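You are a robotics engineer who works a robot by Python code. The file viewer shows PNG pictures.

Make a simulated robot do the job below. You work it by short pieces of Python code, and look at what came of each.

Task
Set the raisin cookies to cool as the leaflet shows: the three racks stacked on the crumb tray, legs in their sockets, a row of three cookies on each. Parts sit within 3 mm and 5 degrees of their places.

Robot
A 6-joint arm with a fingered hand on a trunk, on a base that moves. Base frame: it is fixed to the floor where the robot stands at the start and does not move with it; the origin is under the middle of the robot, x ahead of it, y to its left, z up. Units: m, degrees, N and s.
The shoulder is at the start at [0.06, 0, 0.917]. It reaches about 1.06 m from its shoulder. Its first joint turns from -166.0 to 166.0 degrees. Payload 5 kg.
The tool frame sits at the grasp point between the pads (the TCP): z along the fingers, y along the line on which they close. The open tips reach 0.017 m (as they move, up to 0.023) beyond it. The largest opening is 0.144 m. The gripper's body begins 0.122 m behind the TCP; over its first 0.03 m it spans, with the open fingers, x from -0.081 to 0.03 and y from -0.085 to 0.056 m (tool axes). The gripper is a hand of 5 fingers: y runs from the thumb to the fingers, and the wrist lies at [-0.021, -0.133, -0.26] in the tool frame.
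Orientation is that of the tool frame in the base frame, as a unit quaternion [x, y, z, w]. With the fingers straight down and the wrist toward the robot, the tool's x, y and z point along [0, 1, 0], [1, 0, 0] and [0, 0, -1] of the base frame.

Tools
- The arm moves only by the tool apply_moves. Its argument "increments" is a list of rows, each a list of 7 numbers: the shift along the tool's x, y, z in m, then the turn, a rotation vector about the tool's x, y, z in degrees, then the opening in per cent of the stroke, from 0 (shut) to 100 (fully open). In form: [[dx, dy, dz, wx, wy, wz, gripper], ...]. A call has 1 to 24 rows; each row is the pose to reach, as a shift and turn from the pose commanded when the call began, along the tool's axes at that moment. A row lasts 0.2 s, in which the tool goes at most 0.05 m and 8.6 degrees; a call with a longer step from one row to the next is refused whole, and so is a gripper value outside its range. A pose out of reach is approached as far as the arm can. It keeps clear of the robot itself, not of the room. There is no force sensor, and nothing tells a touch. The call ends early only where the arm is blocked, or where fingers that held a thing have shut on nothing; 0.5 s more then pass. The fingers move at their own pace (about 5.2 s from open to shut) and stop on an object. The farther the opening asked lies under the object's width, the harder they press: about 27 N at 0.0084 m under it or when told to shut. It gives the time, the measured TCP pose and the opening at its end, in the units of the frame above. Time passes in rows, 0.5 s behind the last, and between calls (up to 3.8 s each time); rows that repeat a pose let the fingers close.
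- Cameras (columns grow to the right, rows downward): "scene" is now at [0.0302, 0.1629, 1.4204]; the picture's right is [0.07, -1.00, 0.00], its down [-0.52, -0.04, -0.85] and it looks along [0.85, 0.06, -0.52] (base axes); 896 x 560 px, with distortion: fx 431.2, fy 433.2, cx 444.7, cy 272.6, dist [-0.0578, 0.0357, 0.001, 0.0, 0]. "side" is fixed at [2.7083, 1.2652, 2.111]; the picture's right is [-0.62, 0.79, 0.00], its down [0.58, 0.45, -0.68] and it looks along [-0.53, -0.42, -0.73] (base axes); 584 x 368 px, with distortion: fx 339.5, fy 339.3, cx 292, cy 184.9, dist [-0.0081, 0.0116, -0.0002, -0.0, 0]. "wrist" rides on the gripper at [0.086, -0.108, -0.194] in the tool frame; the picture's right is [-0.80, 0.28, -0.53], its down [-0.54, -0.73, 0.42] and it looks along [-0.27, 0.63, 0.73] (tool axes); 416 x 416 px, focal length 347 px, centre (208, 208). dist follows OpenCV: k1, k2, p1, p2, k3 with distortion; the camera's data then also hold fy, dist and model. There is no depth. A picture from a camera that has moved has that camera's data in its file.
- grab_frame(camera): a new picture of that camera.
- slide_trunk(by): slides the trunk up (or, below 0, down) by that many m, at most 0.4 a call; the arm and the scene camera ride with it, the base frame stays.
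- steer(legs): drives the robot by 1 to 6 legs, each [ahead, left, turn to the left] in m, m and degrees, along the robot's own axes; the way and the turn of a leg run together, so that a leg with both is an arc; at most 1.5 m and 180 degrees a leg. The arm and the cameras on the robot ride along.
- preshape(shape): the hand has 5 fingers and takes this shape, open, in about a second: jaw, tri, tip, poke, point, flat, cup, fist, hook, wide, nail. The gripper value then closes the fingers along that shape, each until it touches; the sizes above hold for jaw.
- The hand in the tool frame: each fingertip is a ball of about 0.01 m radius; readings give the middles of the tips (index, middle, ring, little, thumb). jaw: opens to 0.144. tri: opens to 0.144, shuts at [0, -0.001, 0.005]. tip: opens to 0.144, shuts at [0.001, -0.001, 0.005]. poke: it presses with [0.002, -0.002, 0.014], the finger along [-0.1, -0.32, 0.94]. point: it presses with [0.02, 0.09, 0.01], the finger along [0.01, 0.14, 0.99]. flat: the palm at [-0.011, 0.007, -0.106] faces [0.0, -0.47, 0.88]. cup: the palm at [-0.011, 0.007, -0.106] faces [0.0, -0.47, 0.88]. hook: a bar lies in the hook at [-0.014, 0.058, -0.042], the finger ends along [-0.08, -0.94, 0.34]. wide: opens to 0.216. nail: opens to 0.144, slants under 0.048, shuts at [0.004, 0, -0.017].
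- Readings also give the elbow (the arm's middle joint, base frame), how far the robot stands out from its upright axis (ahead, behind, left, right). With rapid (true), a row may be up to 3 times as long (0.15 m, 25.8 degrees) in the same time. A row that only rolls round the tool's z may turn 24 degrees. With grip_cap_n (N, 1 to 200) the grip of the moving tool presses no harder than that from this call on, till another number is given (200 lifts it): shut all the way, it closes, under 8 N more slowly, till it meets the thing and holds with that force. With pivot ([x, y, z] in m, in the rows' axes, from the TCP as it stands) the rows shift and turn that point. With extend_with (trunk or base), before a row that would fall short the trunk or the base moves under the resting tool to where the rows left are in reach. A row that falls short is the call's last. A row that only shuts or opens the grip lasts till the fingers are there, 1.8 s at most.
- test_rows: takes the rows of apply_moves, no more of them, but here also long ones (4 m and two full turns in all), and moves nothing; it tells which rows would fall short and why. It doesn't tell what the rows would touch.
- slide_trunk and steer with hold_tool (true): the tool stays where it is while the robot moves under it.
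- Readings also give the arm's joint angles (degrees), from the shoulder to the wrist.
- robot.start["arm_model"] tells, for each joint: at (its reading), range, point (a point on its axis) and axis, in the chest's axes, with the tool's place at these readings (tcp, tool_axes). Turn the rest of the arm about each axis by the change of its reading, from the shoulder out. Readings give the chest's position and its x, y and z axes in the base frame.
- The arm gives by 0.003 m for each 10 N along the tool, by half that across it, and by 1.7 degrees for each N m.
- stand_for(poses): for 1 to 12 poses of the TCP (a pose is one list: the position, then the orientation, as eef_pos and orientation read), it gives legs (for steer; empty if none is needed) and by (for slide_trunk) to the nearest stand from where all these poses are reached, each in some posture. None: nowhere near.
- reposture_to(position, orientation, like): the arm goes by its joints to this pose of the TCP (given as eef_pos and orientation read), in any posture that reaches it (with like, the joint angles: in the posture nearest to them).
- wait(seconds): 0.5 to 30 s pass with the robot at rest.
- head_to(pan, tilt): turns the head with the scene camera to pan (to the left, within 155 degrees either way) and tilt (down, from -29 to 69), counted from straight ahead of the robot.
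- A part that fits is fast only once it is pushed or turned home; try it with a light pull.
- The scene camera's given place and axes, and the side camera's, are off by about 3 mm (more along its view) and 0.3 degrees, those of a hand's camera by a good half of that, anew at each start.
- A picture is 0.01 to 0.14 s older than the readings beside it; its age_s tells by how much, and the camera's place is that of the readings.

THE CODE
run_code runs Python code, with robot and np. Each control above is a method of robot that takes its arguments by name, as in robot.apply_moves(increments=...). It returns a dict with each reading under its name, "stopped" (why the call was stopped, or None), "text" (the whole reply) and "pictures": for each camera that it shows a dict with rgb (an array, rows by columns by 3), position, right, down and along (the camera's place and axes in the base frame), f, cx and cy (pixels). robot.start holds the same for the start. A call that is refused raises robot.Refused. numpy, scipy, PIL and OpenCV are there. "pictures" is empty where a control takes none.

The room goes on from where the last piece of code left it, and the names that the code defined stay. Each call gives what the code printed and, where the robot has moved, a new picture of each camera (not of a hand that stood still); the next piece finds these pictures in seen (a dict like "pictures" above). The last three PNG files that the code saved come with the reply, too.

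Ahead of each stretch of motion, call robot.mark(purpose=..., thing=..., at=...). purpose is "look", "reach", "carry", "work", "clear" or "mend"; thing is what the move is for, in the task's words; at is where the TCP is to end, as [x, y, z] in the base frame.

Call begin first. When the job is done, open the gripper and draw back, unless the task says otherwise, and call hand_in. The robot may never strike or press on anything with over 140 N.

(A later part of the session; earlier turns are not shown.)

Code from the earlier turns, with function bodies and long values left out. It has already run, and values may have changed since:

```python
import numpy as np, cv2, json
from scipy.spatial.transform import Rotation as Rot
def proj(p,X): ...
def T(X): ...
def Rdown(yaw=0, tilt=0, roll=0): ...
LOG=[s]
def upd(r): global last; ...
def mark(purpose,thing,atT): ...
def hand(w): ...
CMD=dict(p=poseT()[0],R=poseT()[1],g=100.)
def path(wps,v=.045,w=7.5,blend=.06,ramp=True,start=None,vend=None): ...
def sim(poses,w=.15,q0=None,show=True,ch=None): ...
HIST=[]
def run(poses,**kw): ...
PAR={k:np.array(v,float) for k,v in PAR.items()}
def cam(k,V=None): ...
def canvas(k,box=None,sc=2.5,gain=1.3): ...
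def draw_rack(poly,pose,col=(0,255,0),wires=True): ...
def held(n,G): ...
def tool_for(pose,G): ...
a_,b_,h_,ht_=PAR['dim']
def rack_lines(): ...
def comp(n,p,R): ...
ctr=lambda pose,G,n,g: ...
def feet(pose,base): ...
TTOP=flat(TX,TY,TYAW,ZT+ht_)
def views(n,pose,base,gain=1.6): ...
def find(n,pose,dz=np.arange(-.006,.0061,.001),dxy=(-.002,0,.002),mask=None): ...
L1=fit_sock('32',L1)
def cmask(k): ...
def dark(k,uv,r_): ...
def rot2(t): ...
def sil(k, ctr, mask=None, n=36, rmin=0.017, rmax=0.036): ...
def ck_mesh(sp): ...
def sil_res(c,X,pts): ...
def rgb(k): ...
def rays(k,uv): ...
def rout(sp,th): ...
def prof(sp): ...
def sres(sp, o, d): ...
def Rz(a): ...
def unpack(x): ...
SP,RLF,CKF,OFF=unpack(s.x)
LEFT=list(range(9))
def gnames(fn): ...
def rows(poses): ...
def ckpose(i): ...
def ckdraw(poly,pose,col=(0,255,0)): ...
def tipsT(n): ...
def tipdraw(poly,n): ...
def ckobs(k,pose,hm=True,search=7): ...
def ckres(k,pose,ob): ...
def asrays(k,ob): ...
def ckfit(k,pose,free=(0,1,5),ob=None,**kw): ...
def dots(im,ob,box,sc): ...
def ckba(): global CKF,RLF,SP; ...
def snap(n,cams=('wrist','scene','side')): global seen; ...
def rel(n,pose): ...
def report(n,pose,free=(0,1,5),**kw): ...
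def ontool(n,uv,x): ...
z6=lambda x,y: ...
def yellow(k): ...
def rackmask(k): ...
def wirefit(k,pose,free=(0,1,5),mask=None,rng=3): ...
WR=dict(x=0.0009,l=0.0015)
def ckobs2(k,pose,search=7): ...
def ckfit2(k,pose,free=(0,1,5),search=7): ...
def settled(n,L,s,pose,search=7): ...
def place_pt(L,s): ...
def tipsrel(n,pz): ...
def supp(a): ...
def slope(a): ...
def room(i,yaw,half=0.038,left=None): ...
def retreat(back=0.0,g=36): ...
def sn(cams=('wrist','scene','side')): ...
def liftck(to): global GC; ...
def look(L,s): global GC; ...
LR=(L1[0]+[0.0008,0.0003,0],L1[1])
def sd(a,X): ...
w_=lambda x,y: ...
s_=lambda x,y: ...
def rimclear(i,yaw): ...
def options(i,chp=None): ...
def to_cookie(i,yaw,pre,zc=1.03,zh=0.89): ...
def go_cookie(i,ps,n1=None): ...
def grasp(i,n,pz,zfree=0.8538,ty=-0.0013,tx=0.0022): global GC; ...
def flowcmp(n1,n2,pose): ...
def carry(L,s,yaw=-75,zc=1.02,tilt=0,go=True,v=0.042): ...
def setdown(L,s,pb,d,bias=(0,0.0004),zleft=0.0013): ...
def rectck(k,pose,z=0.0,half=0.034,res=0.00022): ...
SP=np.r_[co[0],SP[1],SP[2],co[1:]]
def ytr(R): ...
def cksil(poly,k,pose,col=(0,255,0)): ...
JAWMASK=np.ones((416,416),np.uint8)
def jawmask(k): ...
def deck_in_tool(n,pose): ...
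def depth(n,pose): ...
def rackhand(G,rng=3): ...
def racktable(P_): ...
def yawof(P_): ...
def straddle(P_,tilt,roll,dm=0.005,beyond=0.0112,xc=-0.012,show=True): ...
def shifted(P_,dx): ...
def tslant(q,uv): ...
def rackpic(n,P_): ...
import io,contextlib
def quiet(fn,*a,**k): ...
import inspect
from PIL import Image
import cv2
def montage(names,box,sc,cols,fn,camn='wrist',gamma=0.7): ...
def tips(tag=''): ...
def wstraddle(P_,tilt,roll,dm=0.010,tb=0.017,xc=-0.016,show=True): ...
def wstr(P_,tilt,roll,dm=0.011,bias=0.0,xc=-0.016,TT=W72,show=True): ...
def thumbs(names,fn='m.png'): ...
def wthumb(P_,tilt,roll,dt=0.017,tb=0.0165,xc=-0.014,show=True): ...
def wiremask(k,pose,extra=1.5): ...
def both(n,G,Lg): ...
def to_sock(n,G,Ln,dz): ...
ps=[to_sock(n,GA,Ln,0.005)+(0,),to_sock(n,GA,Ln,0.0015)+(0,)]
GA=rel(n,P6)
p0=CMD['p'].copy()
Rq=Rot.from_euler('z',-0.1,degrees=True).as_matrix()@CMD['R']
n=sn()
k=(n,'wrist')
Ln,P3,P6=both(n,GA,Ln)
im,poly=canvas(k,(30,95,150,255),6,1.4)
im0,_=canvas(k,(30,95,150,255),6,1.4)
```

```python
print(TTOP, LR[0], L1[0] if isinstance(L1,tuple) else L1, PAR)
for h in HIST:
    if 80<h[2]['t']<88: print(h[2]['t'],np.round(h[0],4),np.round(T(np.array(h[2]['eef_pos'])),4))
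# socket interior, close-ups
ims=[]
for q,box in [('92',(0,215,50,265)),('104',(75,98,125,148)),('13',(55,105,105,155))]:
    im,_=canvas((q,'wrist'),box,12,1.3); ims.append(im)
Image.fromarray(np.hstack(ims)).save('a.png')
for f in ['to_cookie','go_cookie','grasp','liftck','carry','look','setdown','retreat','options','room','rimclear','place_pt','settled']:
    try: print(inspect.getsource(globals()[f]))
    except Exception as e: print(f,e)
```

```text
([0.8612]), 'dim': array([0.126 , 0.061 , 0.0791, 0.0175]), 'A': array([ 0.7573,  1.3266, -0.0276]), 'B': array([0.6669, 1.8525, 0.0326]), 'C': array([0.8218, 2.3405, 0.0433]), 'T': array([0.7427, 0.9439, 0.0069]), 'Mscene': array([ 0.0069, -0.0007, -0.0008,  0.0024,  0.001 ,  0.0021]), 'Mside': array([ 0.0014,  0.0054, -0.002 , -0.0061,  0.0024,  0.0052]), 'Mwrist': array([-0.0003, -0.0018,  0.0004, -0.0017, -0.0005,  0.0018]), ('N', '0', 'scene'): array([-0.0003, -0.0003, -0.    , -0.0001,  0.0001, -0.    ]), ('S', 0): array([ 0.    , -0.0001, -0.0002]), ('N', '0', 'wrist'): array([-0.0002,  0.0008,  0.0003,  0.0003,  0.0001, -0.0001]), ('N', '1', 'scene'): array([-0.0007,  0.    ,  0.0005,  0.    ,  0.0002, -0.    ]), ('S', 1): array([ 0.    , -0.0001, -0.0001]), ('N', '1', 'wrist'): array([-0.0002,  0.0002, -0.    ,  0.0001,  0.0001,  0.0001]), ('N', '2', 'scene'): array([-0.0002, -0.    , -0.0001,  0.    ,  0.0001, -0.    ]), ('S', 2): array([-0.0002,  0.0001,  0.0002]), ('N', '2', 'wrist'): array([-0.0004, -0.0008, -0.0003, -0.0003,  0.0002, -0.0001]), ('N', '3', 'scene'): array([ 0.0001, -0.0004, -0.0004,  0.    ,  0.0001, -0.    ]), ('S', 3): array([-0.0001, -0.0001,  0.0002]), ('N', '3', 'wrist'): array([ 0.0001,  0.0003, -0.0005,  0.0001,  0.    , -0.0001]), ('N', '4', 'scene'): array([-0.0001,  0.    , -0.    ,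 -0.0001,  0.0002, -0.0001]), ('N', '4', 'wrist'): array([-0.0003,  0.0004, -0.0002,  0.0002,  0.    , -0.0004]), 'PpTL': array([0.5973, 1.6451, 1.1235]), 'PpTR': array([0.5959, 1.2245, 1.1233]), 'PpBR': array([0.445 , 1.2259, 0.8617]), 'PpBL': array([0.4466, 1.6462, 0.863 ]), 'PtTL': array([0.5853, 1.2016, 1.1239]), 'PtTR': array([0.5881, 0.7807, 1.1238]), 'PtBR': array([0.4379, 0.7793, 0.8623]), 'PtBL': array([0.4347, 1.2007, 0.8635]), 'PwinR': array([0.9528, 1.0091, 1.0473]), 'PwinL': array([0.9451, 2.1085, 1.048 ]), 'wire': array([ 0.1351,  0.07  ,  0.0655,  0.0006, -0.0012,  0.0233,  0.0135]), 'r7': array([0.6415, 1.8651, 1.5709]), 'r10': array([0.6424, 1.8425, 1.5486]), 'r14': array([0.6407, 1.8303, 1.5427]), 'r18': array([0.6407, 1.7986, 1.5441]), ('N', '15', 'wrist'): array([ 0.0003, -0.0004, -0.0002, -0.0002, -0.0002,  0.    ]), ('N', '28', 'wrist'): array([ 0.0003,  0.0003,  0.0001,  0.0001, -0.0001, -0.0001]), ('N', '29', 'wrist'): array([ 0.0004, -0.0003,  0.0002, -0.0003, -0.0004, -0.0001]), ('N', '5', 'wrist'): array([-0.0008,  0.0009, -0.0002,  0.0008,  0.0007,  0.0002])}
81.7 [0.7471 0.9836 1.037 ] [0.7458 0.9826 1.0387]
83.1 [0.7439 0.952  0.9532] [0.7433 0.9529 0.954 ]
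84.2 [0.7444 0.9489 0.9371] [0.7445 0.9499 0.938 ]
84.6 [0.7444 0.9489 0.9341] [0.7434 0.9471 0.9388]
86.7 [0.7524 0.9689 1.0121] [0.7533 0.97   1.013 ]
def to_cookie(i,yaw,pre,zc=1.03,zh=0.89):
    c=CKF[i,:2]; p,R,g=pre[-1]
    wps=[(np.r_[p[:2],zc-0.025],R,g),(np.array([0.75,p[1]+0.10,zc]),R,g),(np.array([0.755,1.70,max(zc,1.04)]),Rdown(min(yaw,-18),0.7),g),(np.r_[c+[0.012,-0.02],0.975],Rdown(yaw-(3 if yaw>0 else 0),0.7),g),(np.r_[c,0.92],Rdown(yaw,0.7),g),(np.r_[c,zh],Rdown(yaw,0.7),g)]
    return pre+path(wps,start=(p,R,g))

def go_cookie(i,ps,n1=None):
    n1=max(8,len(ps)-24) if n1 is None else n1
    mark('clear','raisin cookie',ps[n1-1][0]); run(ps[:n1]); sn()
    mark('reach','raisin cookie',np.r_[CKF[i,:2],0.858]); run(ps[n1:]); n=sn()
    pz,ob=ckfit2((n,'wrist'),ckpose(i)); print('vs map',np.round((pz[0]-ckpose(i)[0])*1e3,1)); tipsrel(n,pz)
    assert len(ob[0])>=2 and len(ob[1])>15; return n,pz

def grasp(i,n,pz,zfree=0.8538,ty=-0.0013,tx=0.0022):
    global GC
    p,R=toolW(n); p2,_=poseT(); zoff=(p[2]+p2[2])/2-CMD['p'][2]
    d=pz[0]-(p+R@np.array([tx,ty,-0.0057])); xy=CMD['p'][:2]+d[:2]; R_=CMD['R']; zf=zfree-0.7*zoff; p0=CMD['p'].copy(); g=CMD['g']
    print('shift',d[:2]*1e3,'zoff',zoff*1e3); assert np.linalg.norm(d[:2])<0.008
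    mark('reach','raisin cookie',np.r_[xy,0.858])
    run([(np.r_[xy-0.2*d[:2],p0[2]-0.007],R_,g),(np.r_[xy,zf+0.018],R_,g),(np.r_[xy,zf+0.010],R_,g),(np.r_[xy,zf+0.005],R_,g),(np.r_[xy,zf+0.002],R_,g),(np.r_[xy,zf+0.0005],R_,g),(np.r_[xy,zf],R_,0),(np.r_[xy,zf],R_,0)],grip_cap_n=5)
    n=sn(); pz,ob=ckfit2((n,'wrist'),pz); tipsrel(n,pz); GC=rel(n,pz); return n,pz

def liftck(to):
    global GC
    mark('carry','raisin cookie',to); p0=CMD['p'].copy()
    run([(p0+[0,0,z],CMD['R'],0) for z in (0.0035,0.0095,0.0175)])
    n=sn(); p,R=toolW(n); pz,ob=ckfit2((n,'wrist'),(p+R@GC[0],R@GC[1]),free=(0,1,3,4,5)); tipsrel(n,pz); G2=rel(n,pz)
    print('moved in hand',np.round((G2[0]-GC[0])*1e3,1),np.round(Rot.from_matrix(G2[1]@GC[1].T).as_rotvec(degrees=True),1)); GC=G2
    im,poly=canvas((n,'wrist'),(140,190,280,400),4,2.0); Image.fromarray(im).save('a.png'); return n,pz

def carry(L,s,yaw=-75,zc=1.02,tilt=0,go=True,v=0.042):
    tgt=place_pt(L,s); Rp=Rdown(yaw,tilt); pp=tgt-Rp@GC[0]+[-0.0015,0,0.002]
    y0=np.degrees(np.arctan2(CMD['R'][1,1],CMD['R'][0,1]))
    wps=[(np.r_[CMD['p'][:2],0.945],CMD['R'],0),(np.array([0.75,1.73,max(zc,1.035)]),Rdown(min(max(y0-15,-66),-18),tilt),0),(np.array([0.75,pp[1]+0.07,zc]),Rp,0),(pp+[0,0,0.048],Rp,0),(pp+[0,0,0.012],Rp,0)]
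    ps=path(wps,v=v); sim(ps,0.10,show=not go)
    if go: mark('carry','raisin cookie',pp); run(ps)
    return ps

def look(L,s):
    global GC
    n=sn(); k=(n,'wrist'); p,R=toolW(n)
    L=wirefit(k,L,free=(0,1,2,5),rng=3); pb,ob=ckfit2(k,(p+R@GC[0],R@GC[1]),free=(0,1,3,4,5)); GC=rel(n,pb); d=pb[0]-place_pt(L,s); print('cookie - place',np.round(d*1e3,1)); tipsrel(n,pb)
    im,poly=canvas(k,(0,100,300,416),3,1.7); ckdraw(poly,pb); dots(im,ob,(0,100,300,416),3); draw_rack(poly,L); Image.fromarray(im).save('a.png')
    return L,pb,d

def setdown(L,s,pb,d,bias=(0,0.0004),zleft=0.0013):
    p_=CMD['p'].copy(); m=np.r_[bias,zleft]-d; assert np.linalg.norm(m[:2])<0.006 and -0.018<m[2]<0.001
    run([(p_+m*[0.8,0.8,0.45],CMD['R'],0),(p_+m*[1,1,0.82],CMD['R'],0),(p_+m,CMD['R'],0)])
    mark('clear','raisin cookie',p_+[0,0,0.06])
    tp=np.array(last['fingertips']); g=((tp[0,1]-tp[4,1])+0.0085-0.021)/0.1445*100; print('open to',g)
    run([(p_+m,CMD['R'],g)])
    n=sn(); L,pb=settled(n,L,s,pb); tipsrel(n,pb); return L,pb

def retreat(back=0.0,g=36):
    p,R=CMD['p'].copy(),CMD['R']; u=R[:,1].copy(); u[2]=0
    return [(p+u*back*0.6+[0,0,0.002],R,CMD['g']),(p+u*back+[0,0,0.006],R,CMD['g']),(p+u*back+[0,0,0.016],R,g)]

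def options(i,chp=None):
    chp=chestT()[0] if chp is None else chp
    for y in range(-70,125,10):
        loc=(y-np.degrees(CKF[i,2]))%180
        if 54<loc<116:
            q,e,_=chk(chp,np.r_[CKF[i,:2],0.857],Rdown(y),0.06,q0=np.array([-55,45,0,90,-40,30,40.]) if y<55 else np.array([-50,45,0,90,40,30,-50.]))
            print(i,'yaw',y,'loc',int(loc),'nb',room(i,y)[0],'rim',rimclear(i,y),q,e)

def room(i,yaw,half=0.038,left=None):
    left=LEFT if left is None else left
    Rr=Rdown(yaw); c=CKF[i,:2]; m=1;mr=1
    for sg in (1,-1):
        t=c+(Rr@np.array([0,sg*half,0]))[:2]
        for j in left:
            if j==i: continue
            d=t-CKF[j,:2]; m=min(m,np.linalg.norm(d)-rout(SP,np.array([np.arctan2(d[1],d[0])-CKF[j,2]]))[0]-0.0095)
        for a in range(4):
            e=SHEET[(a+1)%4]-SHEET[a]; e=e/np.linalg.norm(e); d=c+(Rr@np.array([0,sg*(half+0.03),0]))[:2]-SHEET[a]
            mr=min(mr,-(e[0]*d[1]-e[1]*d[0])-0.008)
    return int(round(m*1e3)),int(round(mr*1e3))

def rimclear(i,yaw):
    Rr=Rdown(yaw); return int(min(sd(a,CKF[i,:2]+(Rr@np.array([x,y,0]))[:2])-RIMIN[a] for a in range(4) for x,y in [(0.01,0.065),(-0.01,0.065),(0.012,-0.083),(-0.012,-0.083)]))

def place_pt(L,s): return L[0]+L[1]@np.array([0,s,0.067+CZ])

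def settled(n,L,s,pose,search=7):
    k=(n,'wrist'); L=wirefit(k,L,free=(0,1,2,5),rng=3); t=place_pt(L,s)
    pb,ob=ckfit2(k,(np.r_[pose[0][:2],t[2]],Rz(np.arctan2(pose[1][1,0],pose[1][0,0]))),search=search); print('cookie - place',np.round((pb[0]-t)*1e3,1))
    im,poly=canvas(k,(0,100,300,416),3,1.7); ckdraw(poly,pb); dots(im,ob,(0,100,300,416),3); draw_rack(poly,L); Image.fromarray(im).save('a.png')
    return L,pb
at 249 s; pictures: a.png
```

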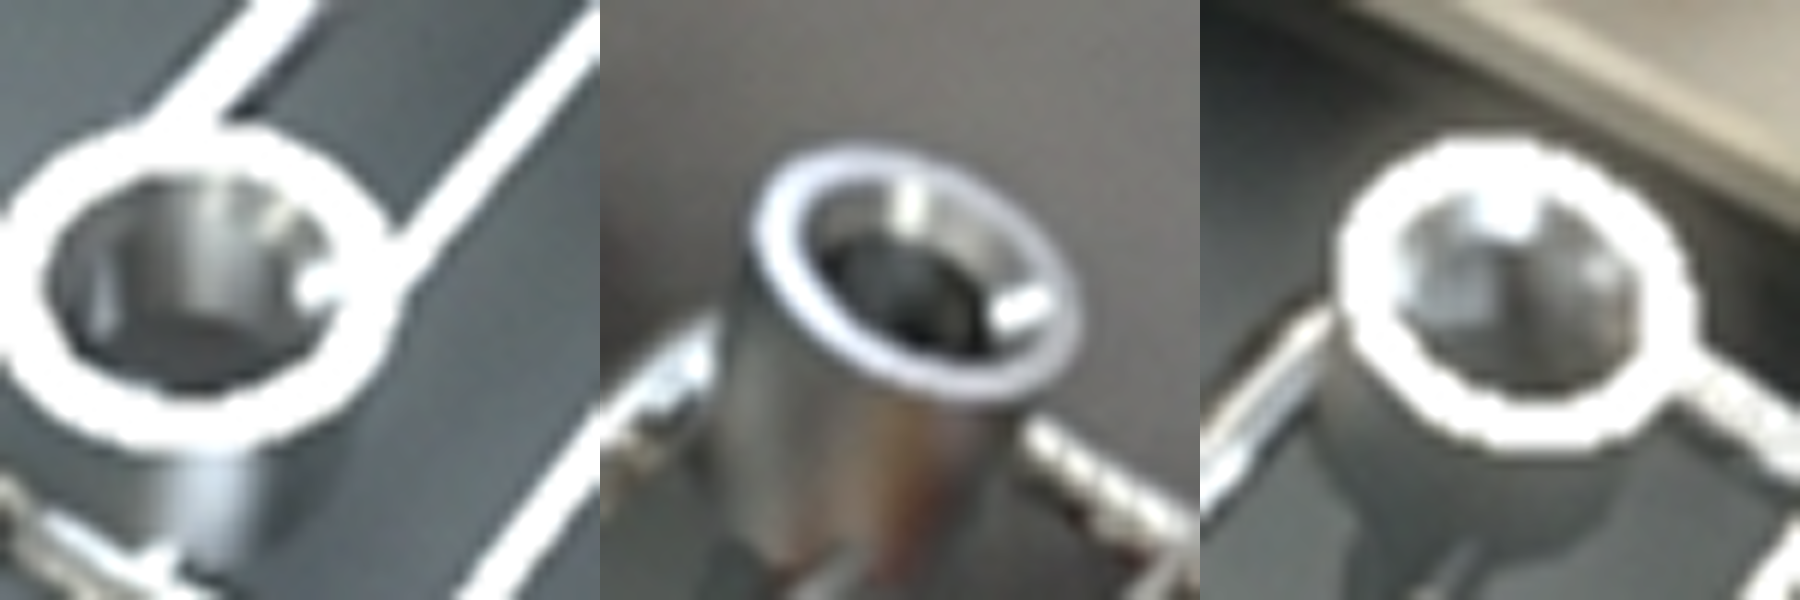

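```python
print(np.round(np.c_[CKF[:,:2],np.degrees(CKF[:,2])],3))
for i in LEFT: options(i)
ws=[]
for a in range(0,180,10):
    w_=rout(SP,np.radians([a,a+180])).sum(); ws.append((a,round(w_*1e3,1)))
print(ws)
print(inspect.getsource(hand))
for l in LOG[47:88]:
    Rb=Rot.from_quat(l['orientation']).as_matrix(); Rt=np.array([T(Rb[:,k])-T(np.zeros(3)) for k in range(3)]).T
    print(l['t'],l['shape'],np.round(T(np.array(l['eef_pos'])),3),np.round(ytr(Rt)),l['grip_width'],np.round(l['joint angles']))
```

```text
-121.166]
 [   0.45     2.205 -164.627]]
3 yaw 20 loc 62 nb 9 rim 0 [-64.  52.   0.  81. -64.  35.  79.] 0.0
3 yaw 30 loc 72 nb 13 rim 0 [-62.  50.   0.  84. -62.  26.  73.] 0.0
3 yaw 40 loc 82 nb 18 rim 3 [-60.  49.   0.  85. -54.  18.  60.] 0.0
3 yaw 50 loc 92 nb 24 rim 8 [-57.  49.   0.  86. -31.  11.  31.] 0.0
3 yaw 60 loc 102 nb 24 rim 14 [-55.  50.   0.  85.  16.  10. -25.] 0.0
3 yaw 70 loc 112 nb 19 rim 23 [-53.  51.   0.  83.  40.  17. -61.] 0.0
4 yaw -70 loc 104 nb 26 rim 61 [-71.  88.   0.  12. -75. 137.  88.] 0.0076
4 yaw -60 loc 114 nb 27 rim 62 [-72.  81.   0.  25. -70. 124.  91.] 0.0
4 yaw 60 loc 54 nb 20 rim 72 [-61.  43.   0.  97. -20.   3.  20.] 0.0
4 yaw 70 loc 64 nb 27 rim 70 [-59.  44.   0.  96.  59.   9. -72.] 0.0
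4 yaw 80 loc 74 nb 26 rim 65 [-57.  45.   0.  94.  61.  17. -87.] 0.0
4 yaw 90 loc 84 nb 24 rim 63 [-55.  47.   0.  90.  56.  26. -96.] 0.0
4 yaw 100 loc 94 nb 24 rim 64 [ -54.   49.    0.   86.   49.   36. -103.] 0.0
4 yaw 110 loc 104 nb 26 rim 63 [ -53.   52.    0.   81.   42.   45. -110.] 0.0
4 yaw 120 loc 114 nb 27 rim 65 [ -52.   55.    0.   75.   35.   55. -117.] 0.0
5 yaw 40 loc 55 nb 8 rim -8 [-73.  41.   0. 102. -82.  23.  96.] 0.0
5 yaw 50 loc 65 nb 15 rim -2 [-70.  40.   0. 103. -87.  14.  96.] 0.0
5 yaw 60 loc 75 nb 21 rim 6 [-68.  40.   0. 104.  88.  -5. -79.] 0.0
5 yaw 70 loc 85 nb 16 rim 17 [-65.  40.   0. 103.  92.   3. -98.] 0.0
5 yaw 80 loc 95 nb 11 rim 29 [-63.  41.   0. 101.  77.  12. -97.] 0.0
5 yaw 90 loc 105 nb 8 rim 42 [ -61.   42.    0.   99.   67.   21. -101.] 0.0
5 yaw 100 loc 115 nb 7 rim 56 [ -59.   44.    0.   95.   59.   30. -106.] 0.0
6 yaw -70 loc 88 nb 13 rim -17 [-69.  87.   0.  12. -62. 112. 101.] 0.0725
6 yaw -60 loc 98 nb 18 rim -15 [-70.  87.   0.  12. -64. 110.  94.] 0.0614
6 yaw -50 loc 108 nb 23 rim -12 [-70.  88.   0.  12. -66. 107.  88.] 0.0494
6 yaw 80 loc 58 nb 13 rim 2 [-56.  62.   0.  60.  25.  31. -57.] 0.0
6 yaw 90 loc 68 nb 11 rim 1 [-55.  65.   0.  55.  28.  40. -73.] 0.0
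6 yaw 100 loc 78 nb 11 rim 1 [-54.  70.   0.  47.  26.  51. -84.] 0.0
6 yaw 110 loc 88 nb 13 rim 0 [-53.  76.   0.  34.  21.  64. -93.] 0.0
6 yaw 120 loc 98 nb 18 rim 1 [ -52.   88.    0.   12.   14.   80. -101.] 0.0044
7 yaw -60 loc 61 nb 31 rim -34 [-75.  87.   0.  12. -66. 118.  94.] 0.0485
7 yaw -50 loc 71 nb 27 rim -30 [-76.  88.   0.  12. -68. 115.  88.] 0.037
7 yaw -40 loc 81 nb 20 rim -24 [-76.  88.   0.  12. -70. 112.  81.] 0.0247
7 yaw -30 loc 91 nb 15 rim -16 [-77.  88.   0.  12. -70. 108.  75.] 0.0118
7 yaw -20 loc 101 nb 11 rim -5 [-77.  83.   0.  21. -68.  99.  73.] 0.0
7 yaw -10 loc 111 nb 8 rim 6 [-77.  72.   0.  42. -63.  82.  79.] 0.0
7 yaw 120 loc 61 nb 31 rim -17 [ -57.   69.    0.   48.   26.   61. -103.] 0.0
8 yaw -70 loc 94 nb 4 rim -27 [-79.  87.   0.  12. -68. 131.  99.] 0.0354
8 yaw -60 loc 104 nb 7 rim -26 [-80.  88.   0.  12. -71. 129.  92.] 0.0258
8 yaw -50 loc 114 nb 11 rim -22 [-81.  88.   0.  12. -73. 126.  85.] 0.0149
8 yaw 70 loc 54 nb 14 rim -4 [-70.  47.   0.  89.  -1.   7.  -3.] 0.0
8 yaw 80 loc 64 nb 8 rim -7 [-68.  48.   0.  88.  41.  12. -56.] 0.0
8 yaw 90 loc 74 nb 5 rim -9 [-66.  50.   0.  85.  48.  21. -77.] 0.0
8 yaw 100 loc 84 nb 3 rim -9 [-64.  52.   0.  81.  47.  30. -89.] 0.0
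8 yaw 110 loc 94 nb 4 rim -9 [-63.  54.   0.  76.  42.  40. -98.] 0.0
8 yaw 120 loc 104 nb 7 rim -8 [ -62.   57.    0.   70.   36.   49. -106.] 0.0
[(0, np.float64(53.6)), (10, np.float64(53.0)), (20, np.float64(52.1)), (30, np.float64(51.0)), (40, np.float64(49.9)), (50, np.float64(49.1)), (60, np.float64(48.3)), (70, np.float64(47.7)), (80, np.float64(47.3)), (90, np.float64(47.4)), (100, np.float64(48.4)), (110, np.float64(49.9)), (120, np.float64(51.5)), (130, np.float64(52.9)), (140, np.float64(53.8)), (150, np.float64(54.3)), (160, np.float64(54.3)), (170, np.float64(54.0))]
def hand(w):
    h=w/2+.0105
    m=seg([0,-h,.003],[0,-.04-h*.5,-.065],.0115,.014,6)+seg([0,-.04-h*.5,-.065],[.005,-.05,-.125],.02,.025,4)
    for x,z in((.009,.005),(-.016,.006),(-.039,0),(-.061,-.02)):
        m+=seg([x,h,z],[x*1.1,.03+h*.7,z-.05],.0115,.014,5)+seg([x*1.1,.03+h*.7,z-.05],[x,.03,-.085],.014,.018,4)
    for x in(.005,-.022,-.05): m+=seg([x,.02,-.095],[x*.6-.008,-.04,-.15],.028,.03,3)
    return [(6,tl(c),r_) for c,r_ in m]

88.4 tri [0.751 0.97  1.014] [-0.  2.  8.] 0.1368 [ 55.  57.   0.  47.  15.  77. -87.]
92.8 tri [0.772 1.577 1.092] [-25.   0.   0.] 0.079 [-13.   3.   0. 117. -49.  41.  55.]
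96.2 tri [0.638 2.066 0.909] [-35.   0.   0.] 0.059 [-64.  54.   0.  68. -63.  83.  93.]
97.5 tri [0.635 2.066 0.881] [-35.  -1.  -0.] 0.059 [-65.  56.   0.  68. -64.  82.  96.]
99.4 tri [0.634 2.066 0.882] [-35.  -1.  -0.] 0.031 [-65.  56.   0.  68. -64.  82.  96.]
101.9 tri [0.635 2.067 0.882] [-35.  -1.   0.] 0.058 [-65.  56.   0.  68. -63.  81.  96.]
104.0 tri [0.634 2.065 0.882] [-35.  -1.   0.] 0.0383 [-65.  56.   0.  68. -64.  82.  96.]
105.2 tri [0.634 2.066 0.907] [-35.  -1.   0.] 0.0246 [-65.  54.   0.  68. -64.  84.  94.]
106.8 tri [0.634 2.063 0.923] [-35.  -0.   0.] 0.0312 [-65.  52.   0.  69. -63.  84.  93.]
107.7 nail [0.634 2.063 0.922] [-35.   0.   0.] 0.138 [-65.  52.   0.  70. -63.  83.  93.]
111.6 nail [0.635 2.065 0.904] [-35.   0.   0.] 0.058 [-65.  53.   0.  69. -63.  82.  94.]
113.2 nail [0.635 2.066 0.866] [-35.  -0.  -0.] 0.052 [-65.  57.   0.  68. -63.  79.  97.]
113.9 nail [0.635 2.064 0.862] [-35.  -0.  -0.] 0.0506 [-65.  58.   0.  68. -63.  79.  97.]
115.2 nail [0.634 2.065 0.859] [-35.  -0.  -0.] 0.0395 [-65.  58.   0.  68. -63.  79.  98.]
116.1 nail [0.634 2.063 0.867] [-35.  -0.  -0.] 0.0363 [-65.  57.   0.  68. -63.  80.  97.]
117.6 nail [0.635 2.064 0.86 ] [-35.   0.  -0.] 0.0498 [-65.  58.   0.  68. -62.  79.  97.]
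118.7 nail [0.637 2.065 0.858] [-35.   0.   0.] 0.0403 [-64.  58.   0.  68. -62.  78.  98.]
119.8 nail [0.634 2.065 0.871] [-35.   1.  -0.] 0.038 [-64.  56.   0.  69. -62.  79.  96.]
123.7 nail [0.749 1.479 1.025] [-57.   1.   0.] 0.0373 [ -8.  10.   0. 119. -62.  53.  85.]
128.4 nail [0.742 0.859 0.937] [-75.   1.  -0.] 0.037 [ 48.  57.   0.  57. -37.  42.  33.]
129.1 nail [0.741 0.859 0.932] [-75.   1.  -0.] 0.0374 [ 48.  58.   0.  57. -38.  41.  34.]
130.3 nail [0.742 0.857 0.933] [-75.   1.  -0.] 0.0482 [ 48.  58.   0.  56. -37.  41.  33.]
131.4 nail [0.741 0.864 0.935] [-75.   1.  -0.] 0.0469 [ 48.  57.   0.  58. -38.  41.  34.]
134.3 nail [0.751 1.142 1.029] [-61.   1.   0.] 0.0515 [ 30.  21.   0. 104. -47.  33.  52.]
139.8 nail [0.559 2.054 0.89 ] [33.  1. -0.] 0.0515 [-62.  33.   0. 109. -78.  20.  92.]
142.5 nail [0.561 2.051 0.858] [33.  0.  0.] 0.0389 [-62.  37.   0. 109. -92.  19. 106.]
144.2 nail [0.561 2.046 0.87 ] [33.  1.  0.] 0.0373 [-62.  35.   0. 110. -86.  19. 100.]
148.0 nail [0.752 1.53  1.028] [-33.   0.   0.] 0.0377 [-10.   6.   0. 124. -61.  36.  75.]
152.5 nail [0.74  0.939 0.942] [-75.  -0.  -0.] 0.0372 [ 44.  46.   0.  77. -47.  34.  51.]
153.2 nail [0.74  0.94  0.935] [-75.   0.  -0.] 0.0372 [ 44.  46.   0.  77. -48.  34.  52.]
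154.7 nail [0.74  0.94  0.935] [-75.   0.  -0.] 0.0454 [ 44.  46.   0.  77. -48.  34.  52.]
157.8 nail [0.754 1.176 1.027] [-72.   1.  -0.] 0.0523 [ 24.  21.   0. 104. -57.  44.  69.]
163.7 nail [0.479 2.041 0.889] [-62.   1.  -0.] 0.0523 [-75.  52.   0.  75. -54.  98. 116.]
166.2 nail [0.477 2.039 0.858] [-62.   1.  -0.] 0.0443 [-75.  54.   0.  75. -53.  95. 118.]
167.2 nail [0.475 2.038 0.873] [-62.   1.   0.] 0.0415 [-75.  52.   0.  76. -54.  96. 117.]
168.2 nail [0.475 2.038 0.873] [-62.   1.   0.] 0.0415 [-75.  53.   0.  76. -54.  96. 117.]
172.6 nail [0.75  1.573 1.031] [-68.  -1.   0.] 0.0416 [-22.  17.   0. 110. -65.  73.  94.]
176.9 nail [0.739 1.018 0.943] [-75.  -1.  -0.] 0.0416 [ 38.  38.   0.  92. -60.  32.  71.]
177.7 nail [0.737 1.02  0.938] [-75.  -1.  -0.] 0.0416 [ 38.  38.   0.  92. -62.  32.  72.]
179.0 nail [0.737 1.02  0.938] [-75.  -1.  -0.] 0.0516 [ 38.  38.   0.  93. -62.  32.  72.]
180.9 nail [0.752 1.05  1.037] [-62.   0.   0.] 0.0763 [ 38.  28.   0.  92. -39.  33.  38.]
at 249 s; pictures: none, as the robot has not moved
```

```python
p0=CMD['p'].copy(); Rq=CMD['R']
mark('clear','second rack',p0+[0,0,0.06])
run([(p0,Rq,82)],grip_cap_n=4); tips('open')
L2=(Ln[0]+[0,0,h_-0.0095],Ln[1])
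n=sn(); k=(n,'wrist')
def stack(n,Ls,mask=None,free=(0,1,2,5),rng=2):
    """fit each rack of the tower in one wrist picture; Ls from bottom to top"""
    k=(n,'wrist'); m0=jawmask(k) if mask is None else mask; out=list(Ls)
    for it in range(2):
        for i in range(len(Ls)-1,-1,-1):
            m=m0.copy()
            for j in range(len(Ls)):
                if j!=i and (it or j>i): m&=~wiremask(k,out[j],2.0)
            with contextlib.redirect_stdout(io.StringIO()) if it==0 else contextlib.nullcontext():
                out[i]=wirefit(k,out[i],free=free,mask=m,rng=rng if it==0 else 0.5)
    for i in range(1,len(Ls)): print(np.round(out[i][0],4),end=' '); feet(out[i],(out[i-1][0]+out[i-1][1]@[0,0,h_],out[i-1][1]))
    return out
import contextlib,io
o=stack(n,[Ln,L2]); o6=stack(n,o,free=(0,1,2,3,4,5),rng=0); depth(n,o[1])
```

```text
t 254.3 at [0.7569 0.9539 0.9896] err mm [-0.  -0.4 -3.4] deg [0.43 0.28 0.16] w 0.1919 q [56.8, 54.6, 0.0, 56.7, 27.9, 65.6, -98.7] chest z 1.177
open t 254.3 y [  98.    97.8   99.1   94.7 -116. ] z [ -6.8  -5.6  -9.2 -37.9 -21.4] w 0.1919 off [-0.  -0.4 -3.4] ytr [ 2.  -5.1  2.6]
105 tool [0.7565 0.9544 0.9886] off cmd mm [-0.4  0.1 -4.4] deg [0.4  0.42 0.09]
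('105', 'wrist') wirefit [-0.03  0.01  0.02 -0.01] score 1.114 552
('105', 'wrist') wirefit [ 0.14 -0.   -0.04  0.01] score 1.028 455
[0.7435 0.9422 0.9383] fl [ 0.3  0.  -9.1]  nl [ 0.3  0.1 -9.1]  fr [ 0.2  0.  -9.1]  nr [ 0.2  0.1 -9.1]  
('105', 'wrist') wirefit [-0.32 -0.    0.16  0.06 -0.09 -0.02] score 1.119 555
('105', 'wrist') wirefit [ 0.01  0.    0.    0.    0.03 -0.  ] score 1.028 454
[0.7436 0.9423 0.9384] fl [ 0.5  0.  -8.6]  nl [ 0.5  0.2 -8.3]  fr [ 0.1  0.1 -9.5]  nr [ 0.1  0.2 -9.1]  
  tips beyond rim line [39.7 40.4 42.1 36.  34.4] below deck [ -0.4   1.8  -1.  -28.4   4.1]
at 256 s; pictures: scene, wrist, side
```

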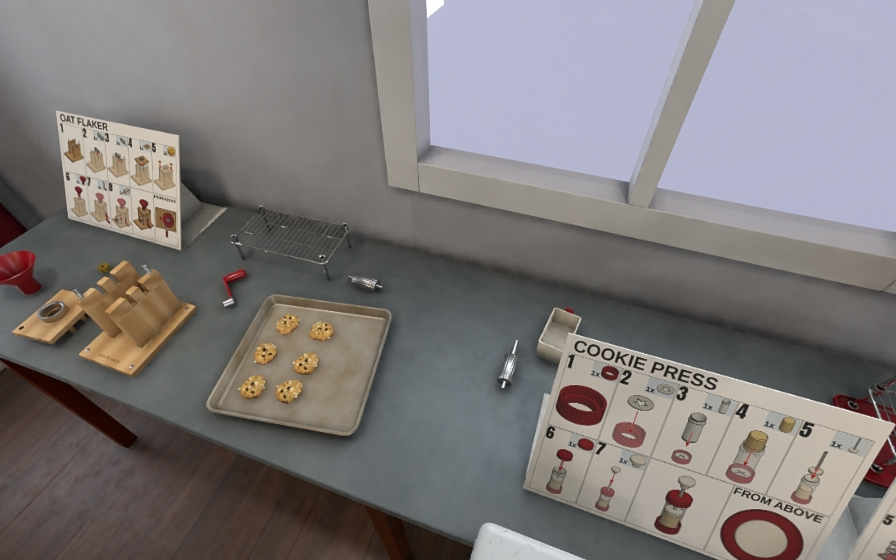

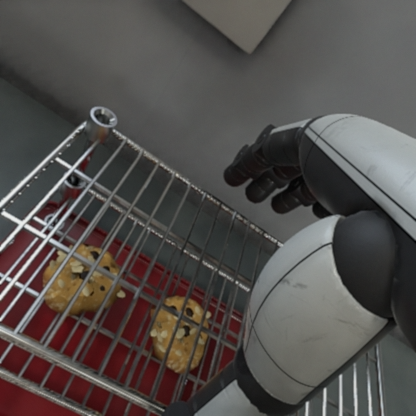

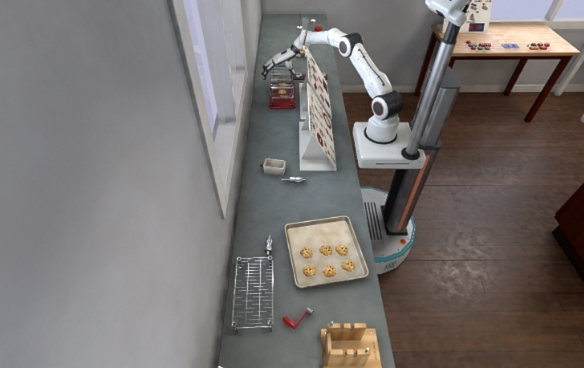

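```python
L2=(LR[0]+[0,0,0.070],LR[1])
p0=CMD['p'].copy(); Rq=CMD['R']
pre=path([(p0+[-0.002,0,0.03],Rq,82),(np.array([0.752,1.02,1.06]),Rdown(-2,0),82)],v=0.035,blend=0.02)
q=sim(pre,0.216,show=False)
def to_ck(i,yaw,start,ymid=-10,zc=1.06,zh=0.89,g=36,Ym=1.70,Xm=0.755):
    c=CKF[i,:2]; p,R,g0=start
    wps=[(np.array([Xm,Ym,zc]),Rdown(ymid,0.7),(g0+2*g)/3 if g0>50 else g),(np.r_[c+[0.012,-0.02],0.975],Rdown(yaw-(3 if yaw>0 else 0),0.7),g),(np.r_[c,0.92],Rdown(yaw,0.7),g),(np.r_[c,zh],Rdown(yaw,0.7),g)]
    return path(wps,start=start)
for ym in (-10,0):
    ps=to_ck(3,42,(pre[-1][0],pre[-1][1],100),ymid=ym); sim(ps,0.12,q0=q,show=(ym==-10))
```

```text
rows 5 min clear (0.034, 'gus1', 111, 0) max joint step 6.2 ik err 0.0 end q [ 51.  38.   0.  73.  22.  58. -85.]
0 [0.752 1.044 1.06 ] [ 50.  35.   0.  78.  23.  55. -84.] 0.0 (0.069, 'towerleaf', 117)
1 [0.752 1.088 1.06 ] [ 47.  29.   0.  87.  26.  50. -82.] 0.0 (0.069, 'towerleaf', 117)
2 [0.752 1.132 1.06 ] [ 44.  24.   0.  94.  27.  45. -79.] 0.0 (0.07, 'towerleaf', 117)
3 [0.753 1.176 1.06 ] [ 41.  20.   0. 101.  29.  41. -76.] 0.0 (0.07, 'pressleaf', 117)
4 [0.753 1.219 1.06 ] [ 37.  16.   0. 106.  29.  36. -71.] 0.0 (0.06, 'pressleaf', 117)
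5 [0.753 1.263 1.06 ] [ 32.  12.   0. 111.  28.  32. -65.] 0.0 (0.06, 'pressleaf', 117)
6 [0.753 1.307 1.06 ] [ 28.   9.   0. 116.  26.  29. -57.] 0.0 (0.06, 'pressleaf', 117)
7 [0.753 1.351 1.06 ] [ 22.   6.   0. 119.  21.  25. -46.] 0.0 (0.061, 'pressleaf', 117)
8 [0.754 1.395 1.06 ] [ 17.   4.   0. 122.  14.  22. -33.] 0.0 (0.061, 'pressleaf', 117)
9 [0.754 1.439 1.06 ] [ 10.   2.   0. 123.   3.  21. -16.] 0.0 (0.061, 'pressleaf', 117)
10 [0.754 1.482 1.06 ] [  4.   1.   0. 124. -11.  20.   2.] 0.0 (0.061, 'pressleaf', 117)
11 [0.754 1.526 1.06 ] [ -2.   1.   0. 125. -24.  22.  19.] 0.0 (0.061, 'pressleaf', 117)
12 [0.754 1.57  1.06 ] [ -9.   2.   0. 124. -34.  25.  34.] 0.0 (0.061, 'pressleaf', 117)
13 [0.755 1.614 1.06 ] [-15.   3.   0. 122. -42.  28.  44.] 0.0 (0.062, 'pressleaf', 117)
14 [0.754 1.658 1.06 ] [-20.   5.   0. 120. -47.  32.  52.] 0.0 (0.064, 'pressleaf', 117)
15 [0.75  1.701 1.057] [-26.   7.   0. 118. -50.  34.  56.] 0.0 (0.08, 'pressleaf', 117)
16 [0.742 1.743 1.051] [-30.   9.   0. 117. -51.  35.  58.] 0.0 (0.101, 'wall', 125)
17 [0.73  1.784 1.043] [-34.  11.   0. 116. -52.  34.  59.] 0.0 (0.114, 'wall', 125)
18 [0.718 1.825 1.035] [-38.  13.   0. 115. -52.  32.  59.] 0.0 (0.121, 'wall', 152)
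19 [0.706 1.867 1.027] [-41.  15.   0. 113. -51.  31.  59.] 0.0 (0.128, 'wall', 152)
20 [0.694 1.908 1.018] [-45.  18.   0. 110. -51.  30.  57.] 0.0 (0.136, 'wall', 152)
21 [0.682 1.949 1.01 ] [-48.  21.   0. 107. -49.  29.  55.] 0.0 (0.145, 'wall', 152)
22 [0.67  1.99  1.002] [-51.  24.   0. 103. -47.  28.  52.] 0.0 (0.154, 'wall', 152)
23 [0.657 2.032 0.993] [-53.  28.   0.  99. -45.  27.  48.] 0.0 (0.164, 'wall', 152)
24 [0.645 2.073 0.985] [-56.  32.   0.  94. -41.  27.  43.] 0.0 (0.175, 'wall', 152)
25 [0.634 2.107 0.968] [-58.  36.   0.  90. -38.  26.  39.] 0.0 (0.186, 'wall', 152)
26 [0.625 2.131 0.941] [-59.  41.   0.  87. -38.  24.  39.] 0.0 (0.195, 'wall', 152)
27 [0.619 2.142 0.91 ] [-60.  44.   0.  85. -39.  21.  41.] 0.0 (0.201, 'wall', 152)
28 [0.619 2.143 0.89 ] [-60.  46.   0.  85. -42.  19.  45.] 0.0 (0.201, 'wall', 152)
rows 29 min clear (0.06, 'pressleaf', 117, 4) max joint step 18.2 ik err 0.0 end q [-60.  46.   0.  85. -42.  19.  45.]
rows 29 min clear (0.06, 'pressleaf', 117, 4) max joint step 16.0 ik err 0.0 end q [-60.  46.   0.  85. -42.  19.  45.]
at 256 s; pictures: none, as the robot has not moved
```

```python
mark('clear','second rack',pre[-1][0]); run(pre,grip_cap_n=27)
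upd(robot.preshape(shape='nail')); CMD['g']=100
n=sn(); o=stack(n,[LR,L2],free=(0,1,2,3,4,5))
ps=to_ck(3,42,(CMD['p'],CMD['R'],100),ymid=0)
ps=[(p,R,max(36,100-64*(j+1)/14)) for j,(p,R,g) in enumerate(ps)]
sim(ps,0.12,show=False)
mark('reach','raisin cookie',np.r_[CKF[3,:2],0.858]); run(ps); n=sn()
pz,ob=ckfit2((n,'wrist'),ckpose(3)); print('vs map',np.round((pz[0]-ckpose(3)[0])*1e3,1),len(ob[0]),len(ob[1])); tipsrel(n,pz); tips()
def ckpic(n,pz,ob,box=(100,170,300,416),sc=4):
    im,poly=canvas((n,'wrist'),box,sc,1.7); ckdraw(poly,pz); dots(im,ob,box,sc); Image.fromarray(im).save('a.png')
ckpic(n,pz,ob)
```

```text
t 257.6 at [0.7534 1.0196 1.0576] err mm [ 1.4 -0.4 -2.4] deg [ 0.07 -0.15  0.05] w 0.1797 q [51.5, 38.4, 0.0, 72.6, 21.9, 58.1, -85.5] chest z 1.1769
106 tool [0.753  1.0193 1.0577] off cmd mm [ 1.  -0.7 -2.3] deg [ 0.25 -0.13  0.06]
('106', 'wrist') wirefit [0.15 0.09 0.22 0.07 0.04 0.01] score 0.997 358
('106', 'wrist') wirefit [ 0.01  0.01  0.11 -0.12 -0.01  0.01] score 0.646 256
[0.7426 0.9426 0.9381] fl [  1.   -1.  -11.1]  nl [  1.   -0.2 -10.2]  fr [ -0.5  -1.  -10.6]  nr [-0.5 -0.2 -9.7]  
rows 29 min clear (0.06, 'pressleaf', 117, 4) max joint step 16.0 ik err 0.0 end q [-60.  46.   0.  85. -42.  19.  45.]
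t 266.7 at [0.6169 2.1434 0.8901] err mm [-1.7  0.8  0.1] deg [0.22 0.05 0.14] w 0.051 q [-59.5, 45.4, 0.0, 86.3, -42.2, 18.7, 45.4] chest z 1.1759
107 tool [0.6176 2.1443 0.8908] off cmd mm [-1.   1.7  0.8] deg [ 0.13 -0.01  0.13]
('107', 'wrist') cookie [0.6188 2.1434 0.8632] up [0. 0. 1.] n 3 37 rms 1.31 in tool [-1.6  0.6 27.5]
vs map [0.2 0.8 0. ] 3 37
  tip beyond outline 14.4 z 40.3 az 90
  tip beyond outline 12.3 z 42.6 az -97
  tips [0.0006, 0.0366, -0.0132] [0.0011, -0.0371, -0.0147]
 t 266.7 y [ 36.6  -5.1 -11.  -10.5 -37.1] z [-13.2 -67.5 -77.9 -87.9 -14.7] w 0.051 off [-1.7  0.8  0.1] ytr [42.1  0.6  0.2]
at 267 s; pictures: scene, wrist, side, a.png
```

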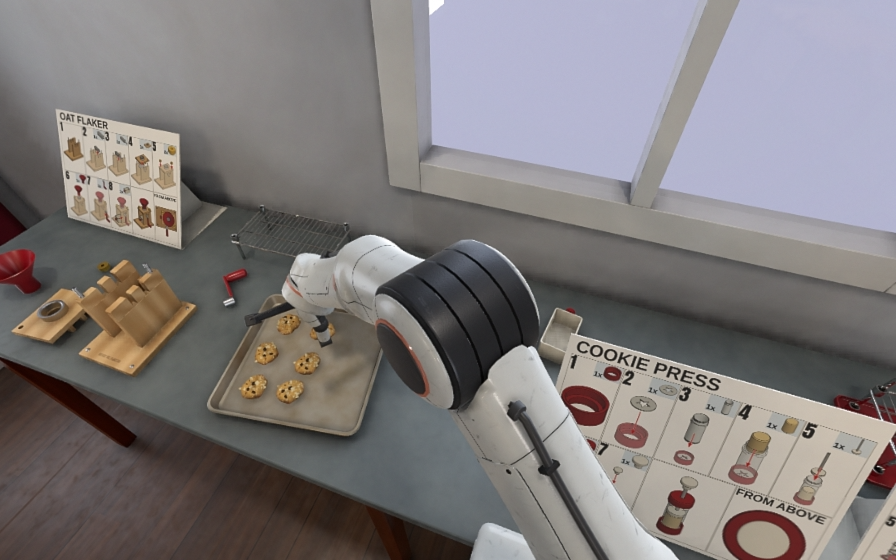

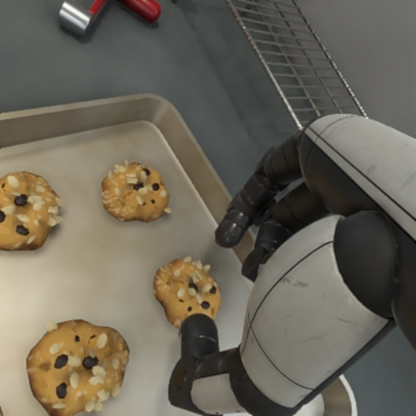

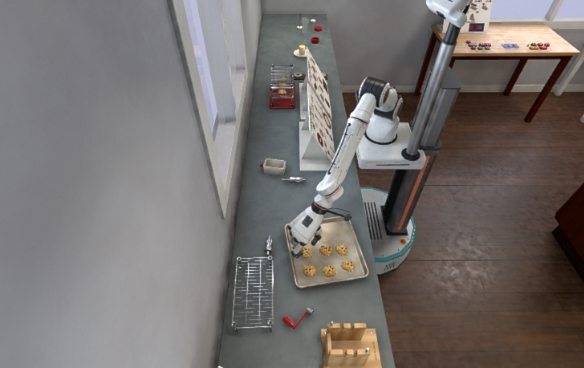

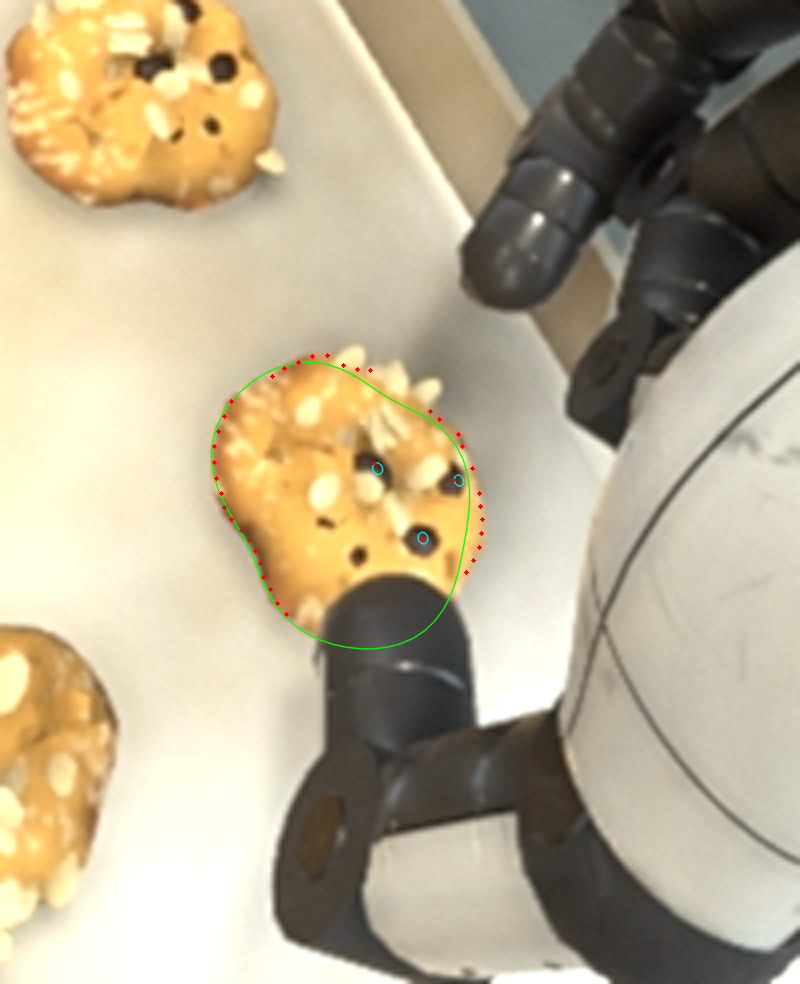

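```python
n,pz=grasp(3,n,pz); tips()
im,poly=canvas((n,'wrist'),(120,170,300,416),3.5,1.8); ckdraw(poly,pz); Image.fromarray(im).save('a.png')
```

```text
shift [ 3.6583 -1.7196] zoff 0.42686291235483065
t 269.4 at [0.6236 2.1453 0.858 ] err mm [1.4 4.5 4.5] deg [ 0.34 -0.18  0.23] w 0.0392 q [-59.1, 49.2, 0.0, 85.0, -48.0, 15.9, 52.6] chest z 1.1759
108 tool [0.623  2.1453 0.8576] off cmd mm [0.8 4.5 4.1] deg [ 0.45 -0.13  0.11]
('108', 'wrist') cookie [0.6214 2.1476 0.8632] up [0. 0. 1.] n 2 33 rms 1.33 in tool [ 2.8  0.3 -5.6]
  tip beyond outline 5.9 z 11.0 az 83
  tip beyond outline 7.9 z 12.5 az -95
  tips [0.0027, 0.0283, -0.0168] [0.0018, -0.0328, -0.0179]
 t 269.4 y [ 28.3  -5.8  -8.7  -9.6 -32.8] z [-16.8 -77.2 -87.2 -95.6 -17.9] w 0.0392 off [1.4 4.5 4.5] ytr [42.2  0.3  0.1]
at 269 s; pictures: scene, wrist, side, a.png
```

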